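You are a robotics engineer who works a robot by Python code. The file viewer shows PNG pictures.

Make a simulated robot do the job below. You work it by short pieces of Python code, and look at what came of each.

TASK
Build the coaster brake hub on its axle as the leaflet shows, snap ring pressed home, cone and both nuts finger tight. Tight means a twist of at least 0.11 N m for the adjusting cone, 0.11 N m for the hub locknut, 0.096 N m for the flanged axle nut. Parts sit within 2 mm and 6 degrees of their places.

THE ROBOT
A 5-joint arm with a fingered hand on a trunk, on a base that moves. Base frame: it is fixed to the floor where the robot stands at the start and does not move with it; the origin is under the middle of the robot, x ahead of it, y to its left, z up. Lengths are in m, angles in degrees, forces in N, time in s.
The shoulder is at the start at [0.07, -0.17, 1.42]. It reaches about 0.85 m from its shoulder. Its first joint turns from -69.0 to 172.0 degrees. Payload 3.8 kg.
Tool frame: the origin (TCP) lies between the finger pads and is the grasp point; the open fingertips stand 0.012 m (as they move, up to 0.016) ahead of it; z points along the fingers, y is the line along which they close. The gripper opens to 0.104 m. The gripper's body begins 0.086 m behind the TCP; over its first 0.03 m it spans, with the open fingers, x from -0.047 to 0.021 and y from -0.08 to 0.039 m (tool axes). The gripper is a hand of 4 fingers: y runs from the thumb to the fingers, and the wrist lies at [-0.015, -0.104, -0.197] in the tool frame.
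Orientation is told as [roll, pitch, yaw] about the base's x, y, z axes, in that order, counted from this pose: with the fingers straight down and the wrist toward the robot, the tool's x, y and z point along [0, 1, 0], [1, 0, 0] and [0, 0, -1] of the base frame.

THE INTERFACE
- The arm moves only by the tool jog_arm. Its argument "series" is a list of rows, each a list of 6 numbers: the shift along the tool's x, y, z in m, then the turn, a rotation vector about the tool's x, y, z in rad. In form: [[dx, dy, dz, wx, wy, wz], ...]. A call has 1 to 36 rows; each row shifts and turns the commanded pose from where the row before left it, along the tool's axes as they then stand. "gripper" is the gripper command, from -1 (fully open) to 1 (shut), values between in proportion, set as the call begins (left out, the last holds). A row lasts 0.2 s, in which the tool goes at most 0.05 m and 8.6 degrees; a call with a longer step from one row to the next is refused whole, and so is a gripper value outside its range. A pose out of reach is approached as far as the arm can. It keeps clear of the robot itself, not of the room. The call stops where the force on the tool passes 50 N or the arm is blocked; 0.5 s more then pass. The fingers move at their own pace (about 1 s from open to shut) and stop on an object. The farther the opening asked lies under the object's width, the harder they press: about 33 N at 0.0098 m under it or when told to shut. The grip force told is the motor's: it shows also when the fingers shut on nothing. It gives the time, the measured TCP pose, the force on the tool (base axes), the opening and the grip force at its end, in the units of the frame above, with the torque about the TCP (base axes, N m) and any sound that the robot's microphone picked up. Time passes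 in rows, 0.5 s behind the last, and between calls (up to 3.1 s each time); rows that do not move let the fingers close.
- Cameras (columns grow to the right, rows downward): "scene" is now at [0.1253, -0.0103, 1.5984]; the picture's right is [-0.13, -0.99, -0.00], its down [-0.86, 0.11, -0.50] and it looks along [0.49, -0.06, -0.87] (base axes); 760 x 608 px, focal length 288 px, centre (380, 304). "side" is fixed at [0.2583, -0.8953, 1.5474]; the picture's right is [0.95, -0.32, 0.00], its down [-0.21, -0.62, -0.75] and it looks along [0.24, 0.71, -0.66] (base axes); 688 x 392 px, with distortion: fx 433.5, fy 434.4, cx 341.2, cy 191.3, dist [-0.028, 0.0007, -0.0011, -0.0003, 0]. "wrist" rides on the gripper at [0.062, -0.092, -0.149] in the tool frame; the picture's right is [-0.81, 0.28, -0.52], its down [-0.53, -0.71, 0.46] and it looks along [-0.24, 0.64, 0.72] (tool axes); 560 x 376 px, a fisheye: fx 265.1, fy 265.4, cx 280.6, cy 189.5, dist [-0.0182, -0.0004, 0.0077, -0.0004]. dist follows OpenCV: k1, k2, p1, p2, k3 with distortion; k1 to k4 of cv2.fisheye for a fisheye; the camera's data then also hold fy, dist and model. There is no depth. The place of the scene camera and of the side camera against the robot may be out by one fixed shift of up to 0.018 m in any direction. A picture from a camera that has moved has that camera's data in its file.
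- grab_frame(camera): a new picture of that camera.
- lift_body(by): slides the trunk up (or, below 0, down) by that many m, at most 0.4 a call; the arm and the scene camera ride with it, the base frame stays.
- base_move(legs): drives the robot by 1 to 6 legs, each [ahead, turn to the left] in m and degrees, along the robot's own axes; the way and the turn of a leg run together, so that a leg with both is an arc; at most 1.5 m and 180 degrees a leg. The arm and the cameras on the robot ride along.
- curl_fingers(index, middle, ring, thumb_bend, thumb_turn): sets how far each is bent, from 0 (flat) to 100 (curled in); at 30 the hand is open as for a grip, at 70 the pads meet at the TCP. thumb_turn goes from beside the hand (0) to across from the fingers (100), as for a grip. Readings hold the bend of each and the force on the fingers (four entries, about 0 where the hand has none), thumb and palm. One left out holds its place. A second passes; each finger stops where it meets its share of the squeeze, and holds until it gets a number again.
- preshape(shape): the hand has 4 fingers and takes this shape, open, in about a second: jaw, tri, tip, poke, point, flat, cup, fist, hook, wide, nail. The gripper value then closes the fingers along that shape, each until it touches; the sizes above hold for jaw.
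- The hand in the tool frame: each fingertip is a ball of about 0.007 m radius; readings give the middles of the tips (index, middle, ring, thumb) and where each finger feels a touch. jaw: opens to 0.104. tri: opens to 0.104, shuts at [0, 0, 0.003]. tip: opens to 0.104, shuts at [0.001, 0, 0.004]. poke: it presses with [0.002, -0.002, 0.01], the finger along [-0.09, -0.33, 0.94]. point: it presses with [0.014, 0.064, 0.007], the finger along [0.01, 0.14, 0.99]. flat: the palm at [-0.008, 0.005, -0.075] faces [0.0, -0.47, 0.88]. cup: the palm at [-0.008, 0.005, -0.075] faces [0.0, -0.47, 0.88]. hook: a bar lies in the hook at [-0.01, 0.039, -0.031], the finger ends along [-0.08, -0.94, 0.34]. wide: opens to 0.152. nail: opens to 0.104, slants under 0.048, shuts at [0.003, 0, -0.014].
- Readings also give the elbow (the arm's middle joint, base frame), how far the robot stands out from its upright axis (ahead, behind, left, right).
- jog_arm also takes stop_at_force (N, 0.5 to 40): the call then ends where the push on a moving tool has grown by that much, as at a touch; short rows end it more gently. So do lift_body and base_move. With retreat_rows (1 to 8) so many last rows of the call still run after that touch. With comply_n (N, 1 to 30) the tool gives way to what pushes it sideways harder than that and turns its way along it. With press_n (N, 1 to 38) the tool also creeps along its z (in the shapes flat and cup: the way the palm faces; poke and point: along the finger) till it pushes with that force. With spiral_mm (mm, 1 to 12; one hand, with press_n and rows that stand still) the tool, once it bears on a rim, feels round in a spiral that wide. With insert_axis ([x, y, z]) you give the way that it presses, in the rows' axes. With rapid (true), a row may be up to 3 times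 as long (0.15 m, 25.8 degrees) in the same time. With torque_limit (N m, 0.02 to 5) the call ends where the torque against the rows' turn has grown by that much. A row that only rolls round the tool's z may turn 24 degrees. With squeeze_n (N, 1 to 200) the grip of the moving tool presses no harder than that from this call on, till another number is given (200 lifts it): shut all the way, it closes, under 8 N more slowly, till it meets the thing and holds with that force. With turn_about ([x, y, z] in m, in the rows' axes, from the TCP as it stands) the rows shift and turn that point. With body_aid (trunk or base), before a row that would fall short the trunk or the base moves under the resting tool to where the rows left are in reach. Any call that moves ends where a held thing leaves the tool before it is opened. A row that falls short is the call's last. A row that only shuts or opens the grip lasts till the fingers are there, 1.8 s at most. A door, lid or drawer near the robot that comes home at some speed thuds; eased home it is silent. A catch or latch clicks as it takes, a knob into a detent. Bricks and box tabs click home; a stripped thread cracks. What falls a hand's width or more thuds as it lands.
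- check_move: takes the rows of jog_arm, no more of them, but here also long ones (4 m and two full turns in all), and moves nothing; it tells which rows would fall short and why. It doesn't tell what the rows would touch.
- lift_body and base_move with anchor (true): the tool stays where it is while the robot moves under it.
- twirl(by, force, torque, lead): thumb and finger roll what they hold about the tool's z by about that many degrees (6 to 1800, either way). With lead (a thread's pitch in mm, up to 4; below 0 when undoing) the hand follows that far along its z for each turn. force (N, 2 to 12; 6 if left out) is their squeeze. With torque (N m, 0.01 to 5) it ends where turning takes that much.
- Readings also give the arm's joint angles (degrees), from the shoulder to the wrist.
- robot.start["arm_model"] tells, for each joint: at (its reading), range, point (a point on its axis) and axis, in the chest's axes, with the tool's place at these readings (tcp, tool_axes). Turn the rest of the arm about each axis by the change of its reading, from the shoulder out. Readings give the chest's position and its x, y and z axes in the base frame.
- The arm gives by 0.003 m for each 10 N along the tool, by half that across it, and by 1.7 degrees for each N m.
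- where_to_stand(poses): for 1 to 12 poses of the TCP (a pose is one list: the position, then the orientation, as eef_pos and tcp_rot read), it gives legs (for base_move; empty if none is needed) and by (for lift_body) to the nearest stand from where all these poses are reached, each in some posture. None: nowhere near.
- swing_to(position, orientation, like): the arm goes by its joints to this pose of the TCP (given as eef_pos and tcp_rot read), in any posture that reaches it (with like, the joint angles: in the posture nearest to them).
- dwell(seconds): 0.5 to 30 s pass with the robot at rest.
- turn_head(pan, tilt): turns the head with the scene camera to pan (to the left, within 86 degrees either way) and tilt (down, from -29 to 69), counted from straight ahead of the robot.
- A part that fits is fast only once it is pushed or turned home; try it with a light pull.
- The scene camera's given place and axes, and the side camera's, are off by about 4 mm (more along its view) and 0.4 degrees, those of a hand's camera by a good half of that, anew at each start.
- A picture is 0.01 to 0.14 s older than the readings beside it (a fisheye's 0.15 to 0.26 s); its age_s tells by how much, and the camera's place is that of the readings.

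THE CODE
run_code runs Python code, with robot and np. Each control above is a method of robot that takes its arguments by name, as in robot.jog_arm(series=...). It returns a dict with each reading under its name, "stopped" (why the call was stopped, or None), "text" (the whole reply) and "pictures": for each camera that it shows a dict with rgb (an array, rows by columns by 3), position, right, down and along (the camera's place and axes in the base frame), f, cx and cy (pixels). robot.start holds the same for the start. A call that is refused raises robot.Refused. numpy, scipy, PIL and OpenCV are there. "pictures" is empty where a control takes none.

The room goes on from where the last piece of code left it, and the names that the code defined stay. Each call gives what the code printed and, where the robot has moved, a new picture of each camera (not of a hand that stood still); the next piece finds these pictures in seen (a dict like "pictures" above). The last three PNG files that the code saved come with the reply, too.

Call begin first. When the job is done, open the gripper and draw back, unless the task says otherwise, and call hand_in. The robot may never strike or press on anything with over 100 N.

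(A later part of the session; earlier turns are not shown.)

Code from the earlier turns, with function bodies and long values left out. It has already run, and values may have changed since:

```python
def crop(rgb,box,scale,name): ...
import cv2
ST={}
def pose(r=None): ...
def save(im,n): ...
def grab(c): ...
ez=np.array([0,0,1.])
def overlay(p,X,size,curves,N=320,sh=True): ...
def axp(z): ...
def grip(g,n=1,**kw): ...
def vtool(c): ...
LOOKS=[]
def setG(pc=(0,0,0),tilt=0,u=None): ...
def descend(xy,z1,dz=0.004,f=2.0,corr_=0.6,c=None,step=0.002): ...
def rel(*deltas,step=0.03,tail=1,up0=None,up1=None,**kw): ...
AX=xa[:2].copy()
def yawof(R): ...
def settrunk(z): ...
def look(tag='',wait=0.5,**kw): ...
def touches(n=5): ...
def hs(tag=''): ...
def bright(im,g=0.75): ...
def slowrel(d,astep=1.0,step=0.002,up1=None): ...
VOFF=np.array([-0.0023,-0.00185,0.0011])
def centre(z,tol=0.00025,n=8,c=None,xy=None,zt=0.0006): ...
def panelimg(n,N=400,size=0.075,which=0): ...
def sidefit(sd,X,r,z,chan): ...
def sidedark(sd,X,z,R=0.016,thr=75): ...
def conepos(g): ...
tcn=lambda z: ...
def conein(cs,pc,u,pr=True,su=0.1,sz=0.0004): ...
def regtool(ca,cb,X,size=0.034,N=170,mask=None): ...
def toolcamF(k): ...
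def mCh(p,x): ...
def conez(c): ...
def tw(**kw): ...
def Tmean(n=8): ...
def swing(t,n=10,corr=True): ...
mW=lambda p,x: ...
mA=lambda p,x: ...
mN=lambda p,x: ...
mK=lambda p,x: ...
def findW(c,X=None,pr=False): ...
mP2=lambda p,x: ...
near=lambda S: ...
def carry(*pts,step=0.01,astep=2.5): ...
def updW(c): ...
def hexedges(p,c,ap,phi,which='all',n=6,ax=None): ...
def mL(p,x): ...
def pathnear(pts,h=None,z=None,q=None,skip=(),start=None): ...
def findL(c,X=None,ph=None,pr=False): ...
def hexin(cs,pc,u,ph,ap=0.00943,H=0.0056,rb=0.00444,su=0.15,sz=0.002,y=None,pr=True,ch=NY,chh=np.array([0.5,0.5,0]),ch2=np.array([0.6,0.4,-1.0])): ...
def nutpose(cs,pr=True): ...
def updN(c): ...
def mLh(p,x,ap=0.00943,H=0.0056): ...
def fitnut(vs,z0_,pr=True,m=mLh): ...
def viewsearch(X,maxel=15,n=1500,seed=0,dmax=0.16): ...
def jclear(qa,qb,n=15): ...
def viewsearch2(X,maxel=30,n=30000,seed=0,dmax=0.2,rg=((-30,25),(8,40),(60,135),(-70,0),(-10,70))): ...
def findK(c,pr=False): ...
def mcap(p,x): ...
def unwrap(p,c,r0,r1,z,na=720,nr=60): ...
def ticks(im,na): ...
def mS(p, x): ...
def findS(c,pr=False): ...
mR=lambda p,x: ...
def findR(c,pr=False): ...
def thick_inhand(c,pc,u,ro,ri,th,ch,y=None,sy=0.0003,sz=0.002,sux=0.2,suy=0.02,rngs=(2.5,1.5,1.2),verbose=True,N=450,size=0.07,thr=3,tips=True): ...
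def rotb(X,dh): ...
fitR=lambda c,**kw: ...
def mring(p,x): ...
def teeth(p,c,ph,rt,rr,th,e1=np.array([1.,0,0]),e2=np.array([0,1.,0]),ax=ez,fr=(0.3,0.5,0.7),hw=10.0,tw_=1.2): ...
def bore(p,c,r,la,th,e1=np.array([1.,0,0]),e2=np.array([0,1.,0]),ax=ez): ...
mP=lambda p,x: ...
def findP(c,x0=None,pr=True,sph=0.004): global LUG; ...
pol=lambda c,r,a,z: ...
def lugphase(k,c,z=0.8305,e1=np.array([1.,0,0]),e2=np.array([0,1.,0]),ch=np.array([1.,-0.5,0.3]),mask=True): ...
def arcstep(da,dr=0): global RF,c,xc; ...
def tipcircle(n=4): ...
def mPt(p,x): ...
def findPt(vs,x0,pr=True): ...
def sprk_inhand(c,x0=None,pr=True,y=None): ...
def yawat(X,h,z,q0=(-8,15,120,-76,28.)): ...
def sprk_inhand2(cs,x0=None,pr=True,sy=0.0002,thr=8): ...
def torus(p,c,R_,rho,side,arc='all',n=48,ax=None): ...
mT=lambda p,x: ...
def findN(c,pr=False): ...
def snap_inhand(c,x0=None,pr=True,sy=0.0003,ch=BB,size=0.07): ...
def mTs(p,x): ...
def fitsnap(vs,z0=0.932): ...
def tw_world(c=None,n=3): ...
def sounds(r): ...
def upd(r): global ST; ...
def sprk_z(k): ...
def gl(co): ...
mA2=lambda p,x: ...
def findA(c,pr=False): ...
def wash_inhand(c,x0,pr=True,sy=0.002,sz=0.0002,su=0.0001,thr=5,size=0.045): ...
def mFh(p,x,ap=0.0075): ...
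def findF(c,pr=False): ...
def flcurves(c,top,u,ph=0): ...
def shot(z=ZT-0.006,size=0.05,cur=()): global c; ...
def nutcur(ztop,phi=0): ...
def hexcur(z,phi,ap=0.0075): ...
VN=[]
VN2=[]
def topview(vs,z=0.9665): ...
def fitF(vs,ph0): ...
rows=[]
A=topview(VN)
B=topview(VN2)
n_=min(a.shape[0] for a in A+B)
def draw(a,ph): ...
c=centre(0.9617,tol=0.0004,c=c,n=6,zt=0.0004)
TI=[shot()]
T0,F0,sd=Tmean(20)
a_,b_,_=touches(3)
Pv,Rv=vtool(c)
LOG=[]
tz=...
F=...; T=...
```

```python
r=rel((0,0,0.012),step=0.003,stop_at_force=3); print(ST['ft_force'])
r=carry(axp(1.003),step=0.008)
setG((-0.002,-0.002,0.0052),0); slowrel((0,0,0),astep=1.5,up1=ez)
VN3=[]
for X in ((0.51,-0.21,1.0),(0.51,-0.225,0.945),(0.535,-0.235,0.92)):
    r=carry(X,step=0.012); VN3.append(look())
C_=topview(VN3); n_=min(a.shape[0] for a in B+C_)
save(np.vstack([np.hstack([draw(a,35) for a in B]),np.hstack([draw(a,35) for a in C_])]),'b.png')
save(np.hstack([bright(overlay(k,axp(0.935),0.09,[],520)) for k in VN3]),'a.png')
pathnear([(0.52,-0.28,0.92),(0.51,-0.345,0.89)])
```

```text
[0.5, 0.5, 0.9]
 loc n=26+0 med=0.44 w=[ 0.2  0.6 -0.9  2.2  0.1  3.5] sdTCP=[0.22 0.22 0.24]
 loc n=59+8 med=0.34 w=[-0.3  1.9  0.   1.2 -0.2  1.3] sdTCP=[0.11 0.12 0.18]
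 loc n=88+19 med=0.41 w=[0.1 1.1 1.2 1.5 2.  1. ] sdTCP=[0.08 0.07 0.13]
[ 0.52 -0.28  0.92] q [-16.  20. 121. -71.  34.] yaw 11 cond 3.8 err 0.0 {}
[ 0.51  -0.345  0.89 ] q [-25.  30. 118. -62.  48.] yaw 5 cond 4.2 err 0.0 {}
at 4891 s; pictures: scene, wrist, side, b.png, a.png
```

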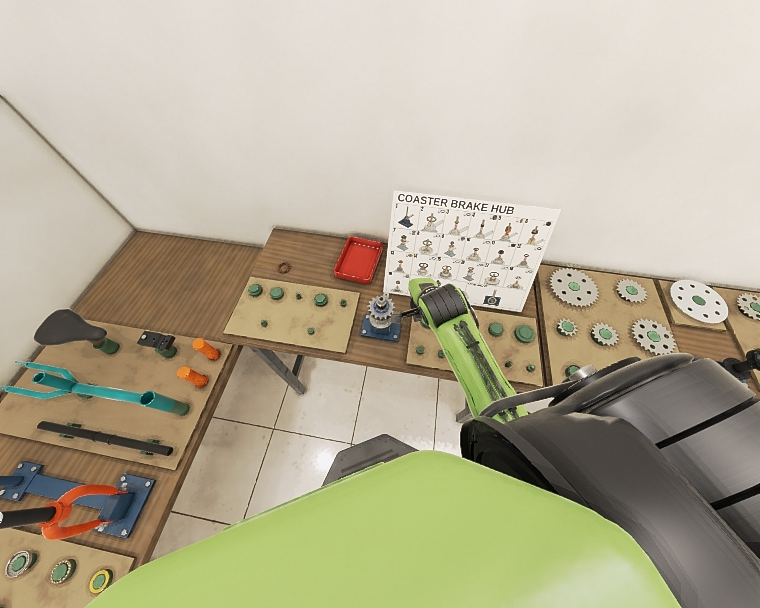

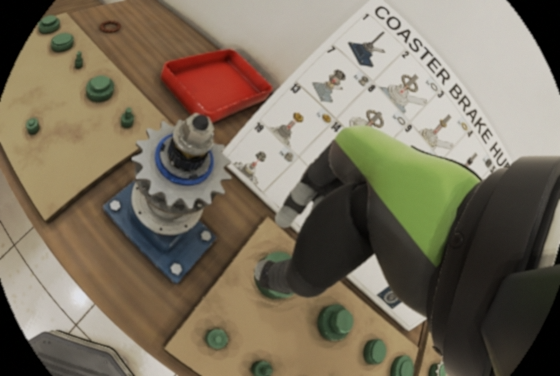

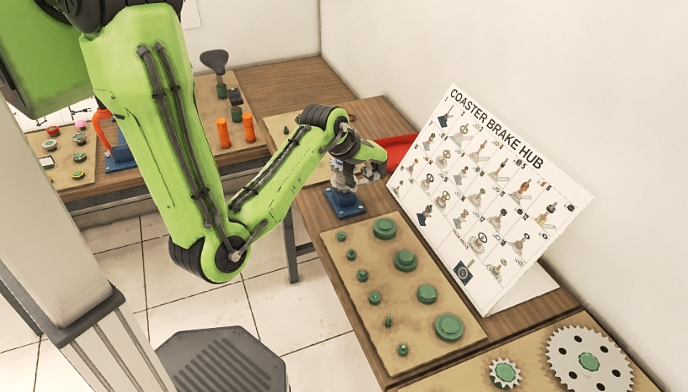

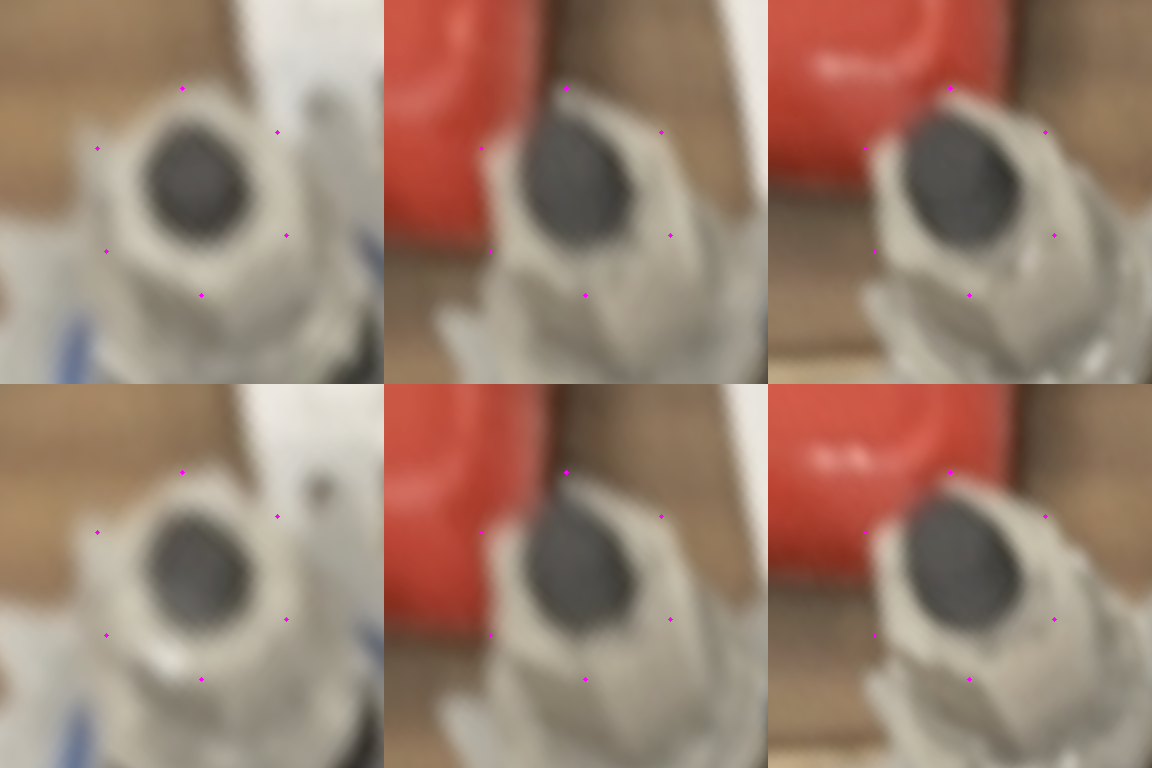

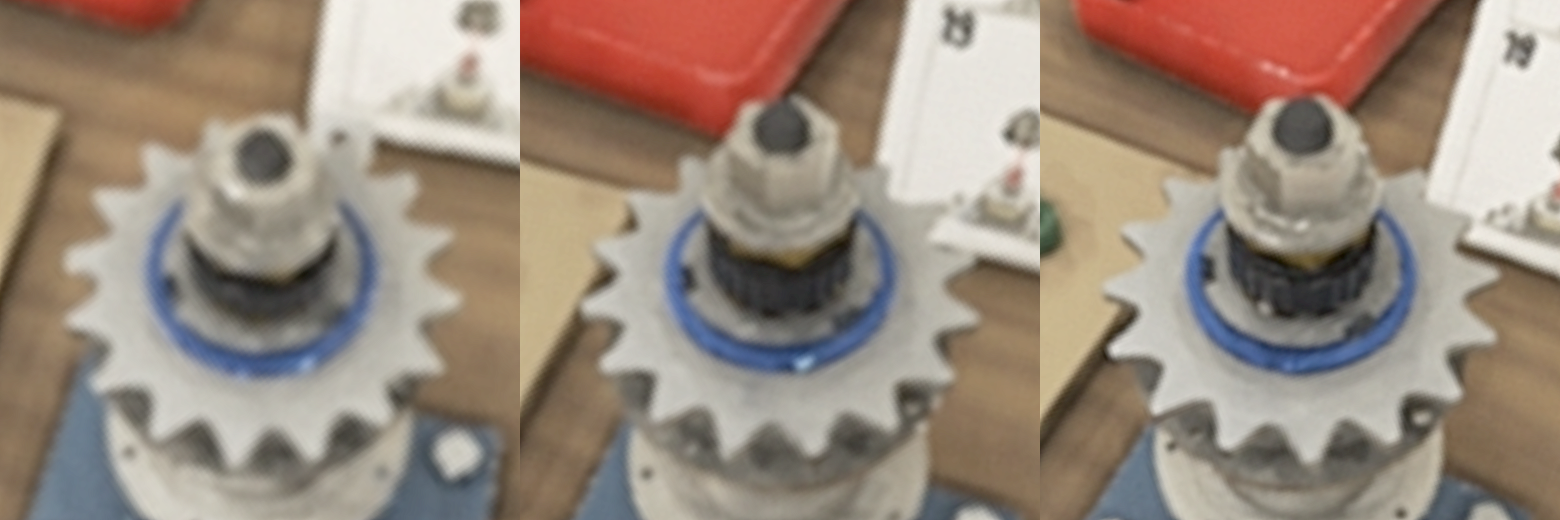

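```python
fitsnap(VN3[1:]); print([np.round(sprk_z(k)[0]*1000,2) for k in VN3])
try: fitnut(VN3[1:],0.952)
except Exception as e: print(e)
r=carry((0.52,-0.28,0.92),step=0.012); k1=look()
r=carry((0.51,-0.345,0.892),step=0.012); k2=look()
save(np.hstack([bright(overlay(k,axp(0.905),0.17,[],700)) for k in (k1,k2)]),'a.png')
```

```text
snap ring off [0.4  0.13] mid z 931.56 tilt [-0.   0.1] dr 0.15
[np.float64(929.02), np.float64(929.19), np.float64(929.51)]
  nut xy [-0.21  0.31] top 951.38 flat 22.3
 loc n=131+12 med=0.38 w=[ 0.6  0.6  1.1  1.3  1.7 -0.4] sdTCP=[0.08 0.09 0.15]
 loc n=142+0 med=0.26 w=[0.  1.  0.4 0.1 1.9 1.1] sdTCP=[0.08 0.08 0.16]
at 4895 s; pictures: scene, wrist, side, a.png
```

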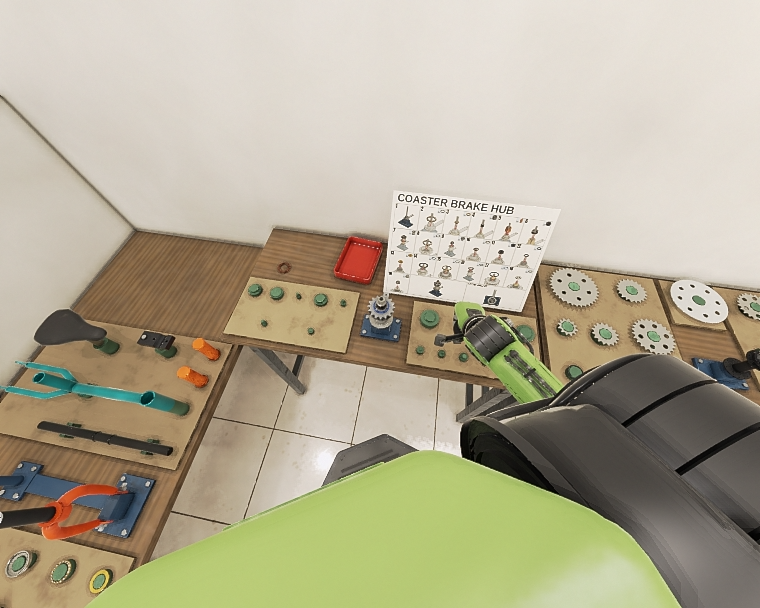

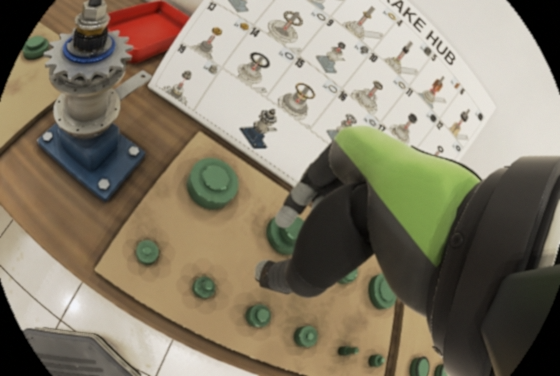

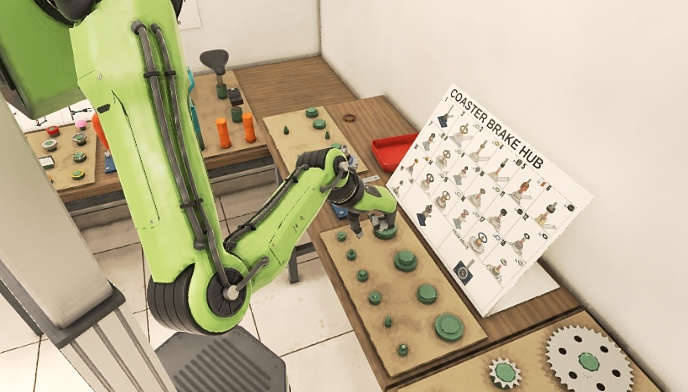

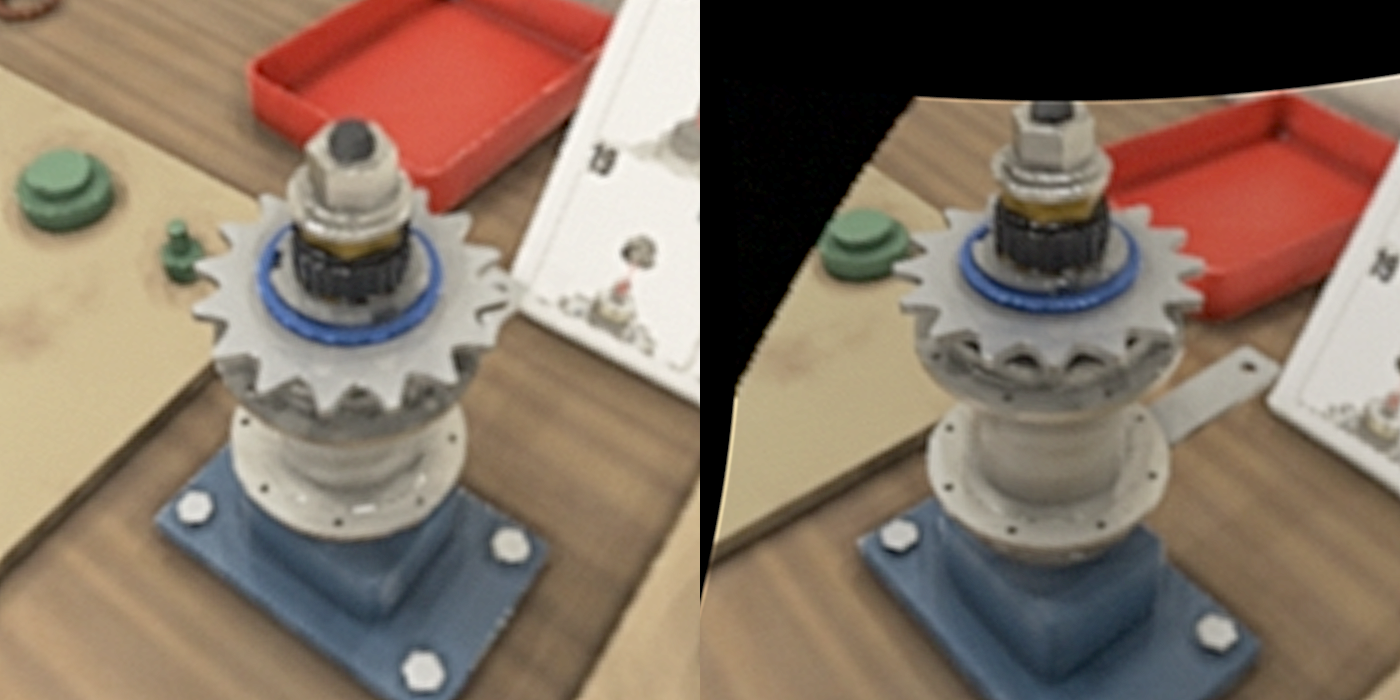

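```python
import inspect
apL=inspect.signature(mLh).parameters.get('ap'); apL=apL.default if apL else 0.0095; print(apL)
# earlier views from about the same camera place
def nearest(k,maxi):
    d=[np.linalg.norm(j['position']-k['position']) for j in LOOKS[:maxi]]; o=np.argsort(d)[:6]; return [(int(i),round(d[i]*1000),LOOKS[i]['raw']['st']['time']) for i in o]
i0=[i for i,j in enumerate(LOOKS) if j is VN[0]][0]
print(nearest(k2,i0)); print(nearest(VN3[2],i0))
cand=[(np.linalg.norm(j['position']-k2['position']),i) for i,j in enumerate(LOOKS[:i0]) if j['raw']['st']['time']>3600]; cand.sort(); ko=LOOKS[cand[0][1]]; print(cand[:3],ko['raw']['st']['time'])
def lcur(ph): return [np.vstack([hexcur(z,ph,apL) for z in (0.9465,0.948,0.9495)])]
row=[bright(overlay(k,axp(0.948),0.045,lcur(5),450)) for k in (ko,k2,k1)]
row2=[panelimg(n,450) for n in (17,18,19)]
save(np.vstack([np.hstack(row),np.hstack(row2)]),'a.png')
```

```text
0.00943
[(1608, 5, 4325.6), (866, 37, 2139.5), (867, 38, 2140.0), (660, 41, 1682.6), (661, 41, 1683.1), (1609, 42, 4326.9)]
[(1344, 12, 3640.2), (162, 14, 429.4), (1258, 14, 3411.1), (918, 18, 2261.8), (917, 18, 2261.3), (1343, 30, 3638.7)]
[(np.float64(0.00545691519524256), 1608), (np.float64(0.04177004603269043), 1609), (np.float64(0.05809117405909298), 1611)] 4325.6
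at 4895 s; pictures: a.png
```

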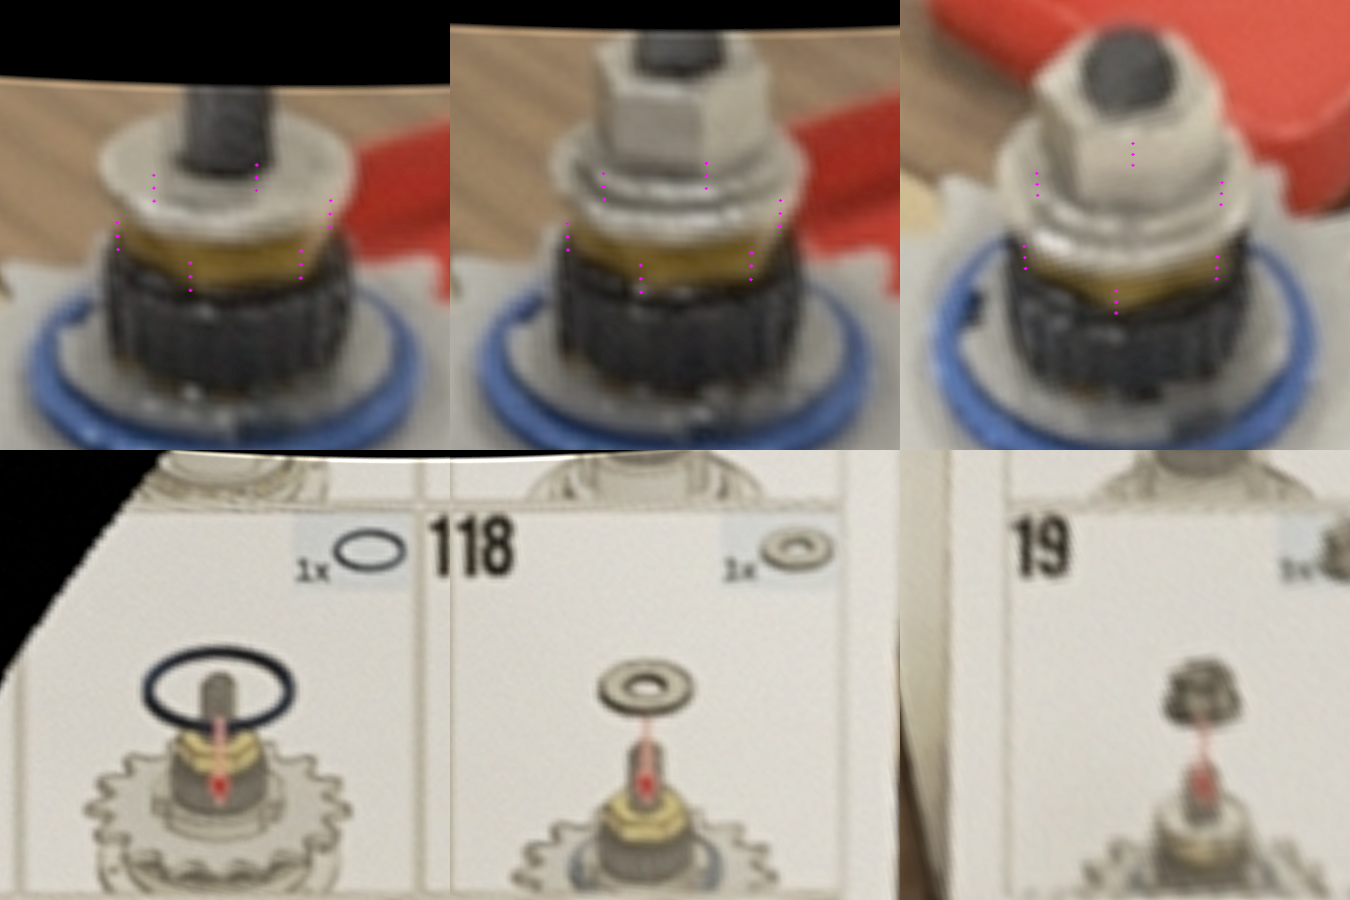

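```python
pathnear([(0.53,-0.32,0.95),(0.50,-0.31,1.03),(0.47,-0.31,1.06)])
r=carry((0.53,-0.32,0.95),(0.50,-0.31,1.03),(0.47,-0.31,1.06),step=0.015)
grip(-1.0,6,squeeze_n=200); hs(); r=upd(robot.dwell(seconds=2)); print(pose()[0],r['mean force'])
s0=robot.start['pictures']['side']['rgb']; s1=grab('side')['rgb']
crop=lambda a:cv2.resize(np.asarray(a)[60:392,230:688].astype(np.uint8),None,fx=1.7,fy=1.7,interpolation=cv2.INTER_CUBIC)
save(np.hstack([crop(s0),crop(s1)]),'a.png')
```

```text
[ 0.53 -0.32  0.95] q [-17.  29. 125. -80.  50.] yaw -1 cond 4.3 err 0.0 {}
[ 0.5  -0.31  1.03] q [ -13.   29.  141. -101.   51.] yaw -4 cond 4.8 err 0.0 {}
[ 0.47 -0.31  1.06] q [  -7.   26.  144. -115.   52.] yaw -11 cond 4.8 err 0.0235 {}
Traceback (most recent call last):
  File "code542", line 3, in <module>
    r=carry((0.53,-0.32,0.95),(0.50,-0.31,1.03),(0.47,-0.31,1.06),step=0.015)
  File "code363", line 6, in carry
    return run(grows(ds,step,um,None,astep)+[[0]*6])
               ~~~~~^^^^^^^^^^^^^^^^^^^^^^^
  File "code29", line 20, in grows
    b=a+np.array(d,float); qb,e=ikG(b,q,up1); assert e<1e-3,('unreachable',b,e,qb)
                                                     ^^^^^^
AssertionError: ('unreachable', array([ 0.47, -0.31,  1.06]), np.float64(0.023500313077738016), array([  -7.0938,   25.9475,  144.    , -114.9595,   51.983 ]))
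at 4895 s; pictures: none, as the robot has not moved
```

```python
r=carry((0.53,-0.32,0.95),(0.50,-0.31,1.02),step=0.015)
settrunk(1.47)
grip(-1.0,6,squeeze_n=200); hs(); r=upd(robot.dwell(seconds=2)); print(pose()[0],r['mean force'])
s0=robot.start['pictures']['side']['rgb']; s1=grab('side')['rgb']
crop=lambda a:cv2.resize(np.asarray(a)[60:392,230:688].astype(np.uint8),None,fx=1.7,fy=1.7,interpolation=cv2.INTER_CUBIC)
save(np.hstack([crop(s0),crop(s1)]),'a.png')
```

```text
open 0.102 ff 0.1 0.1 touch [None, None] q [-14.  28. 140. -98.  50.]
[ 0.5035 -0.3075  1.0942] [-0.02, 0.02, 0.04]
at 4903 s; pictures: scene, wrist, side, a.png
```

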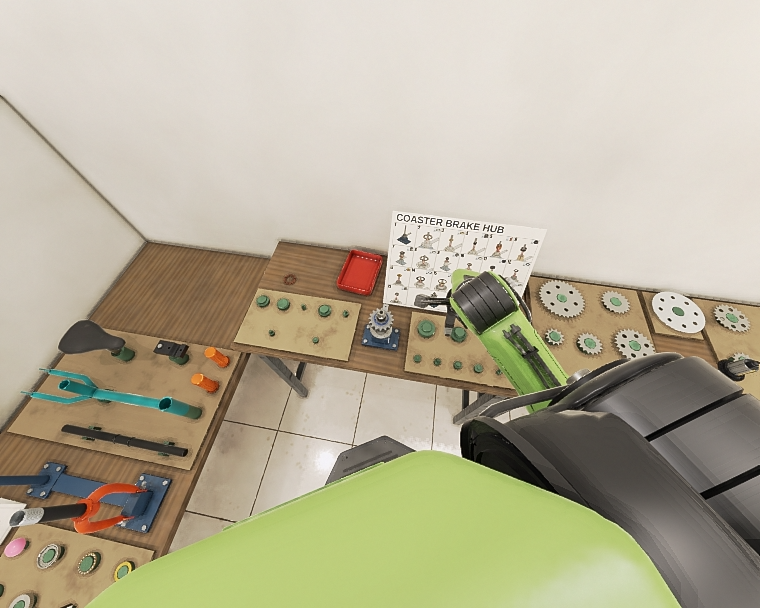

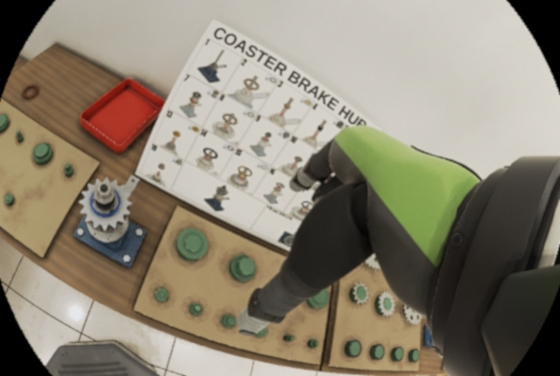

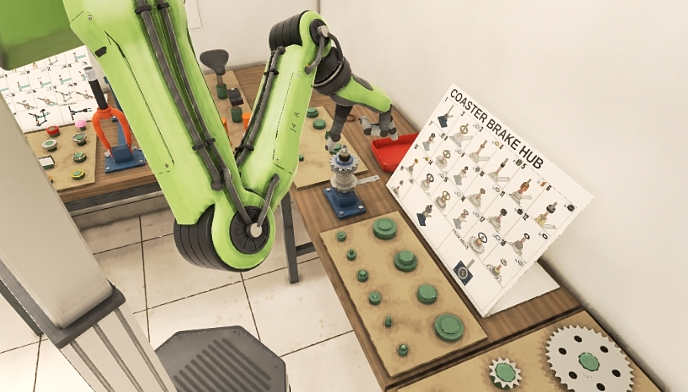

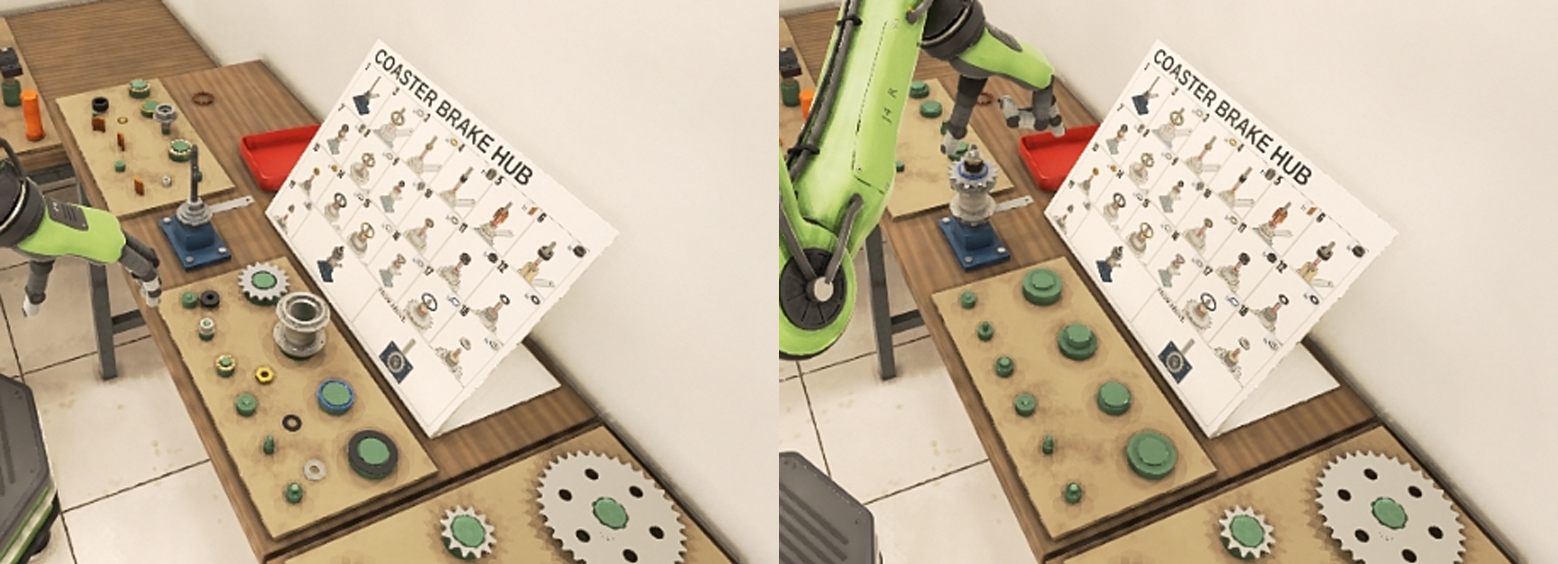

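Request:
hand_in()

```text
Handed in.
```

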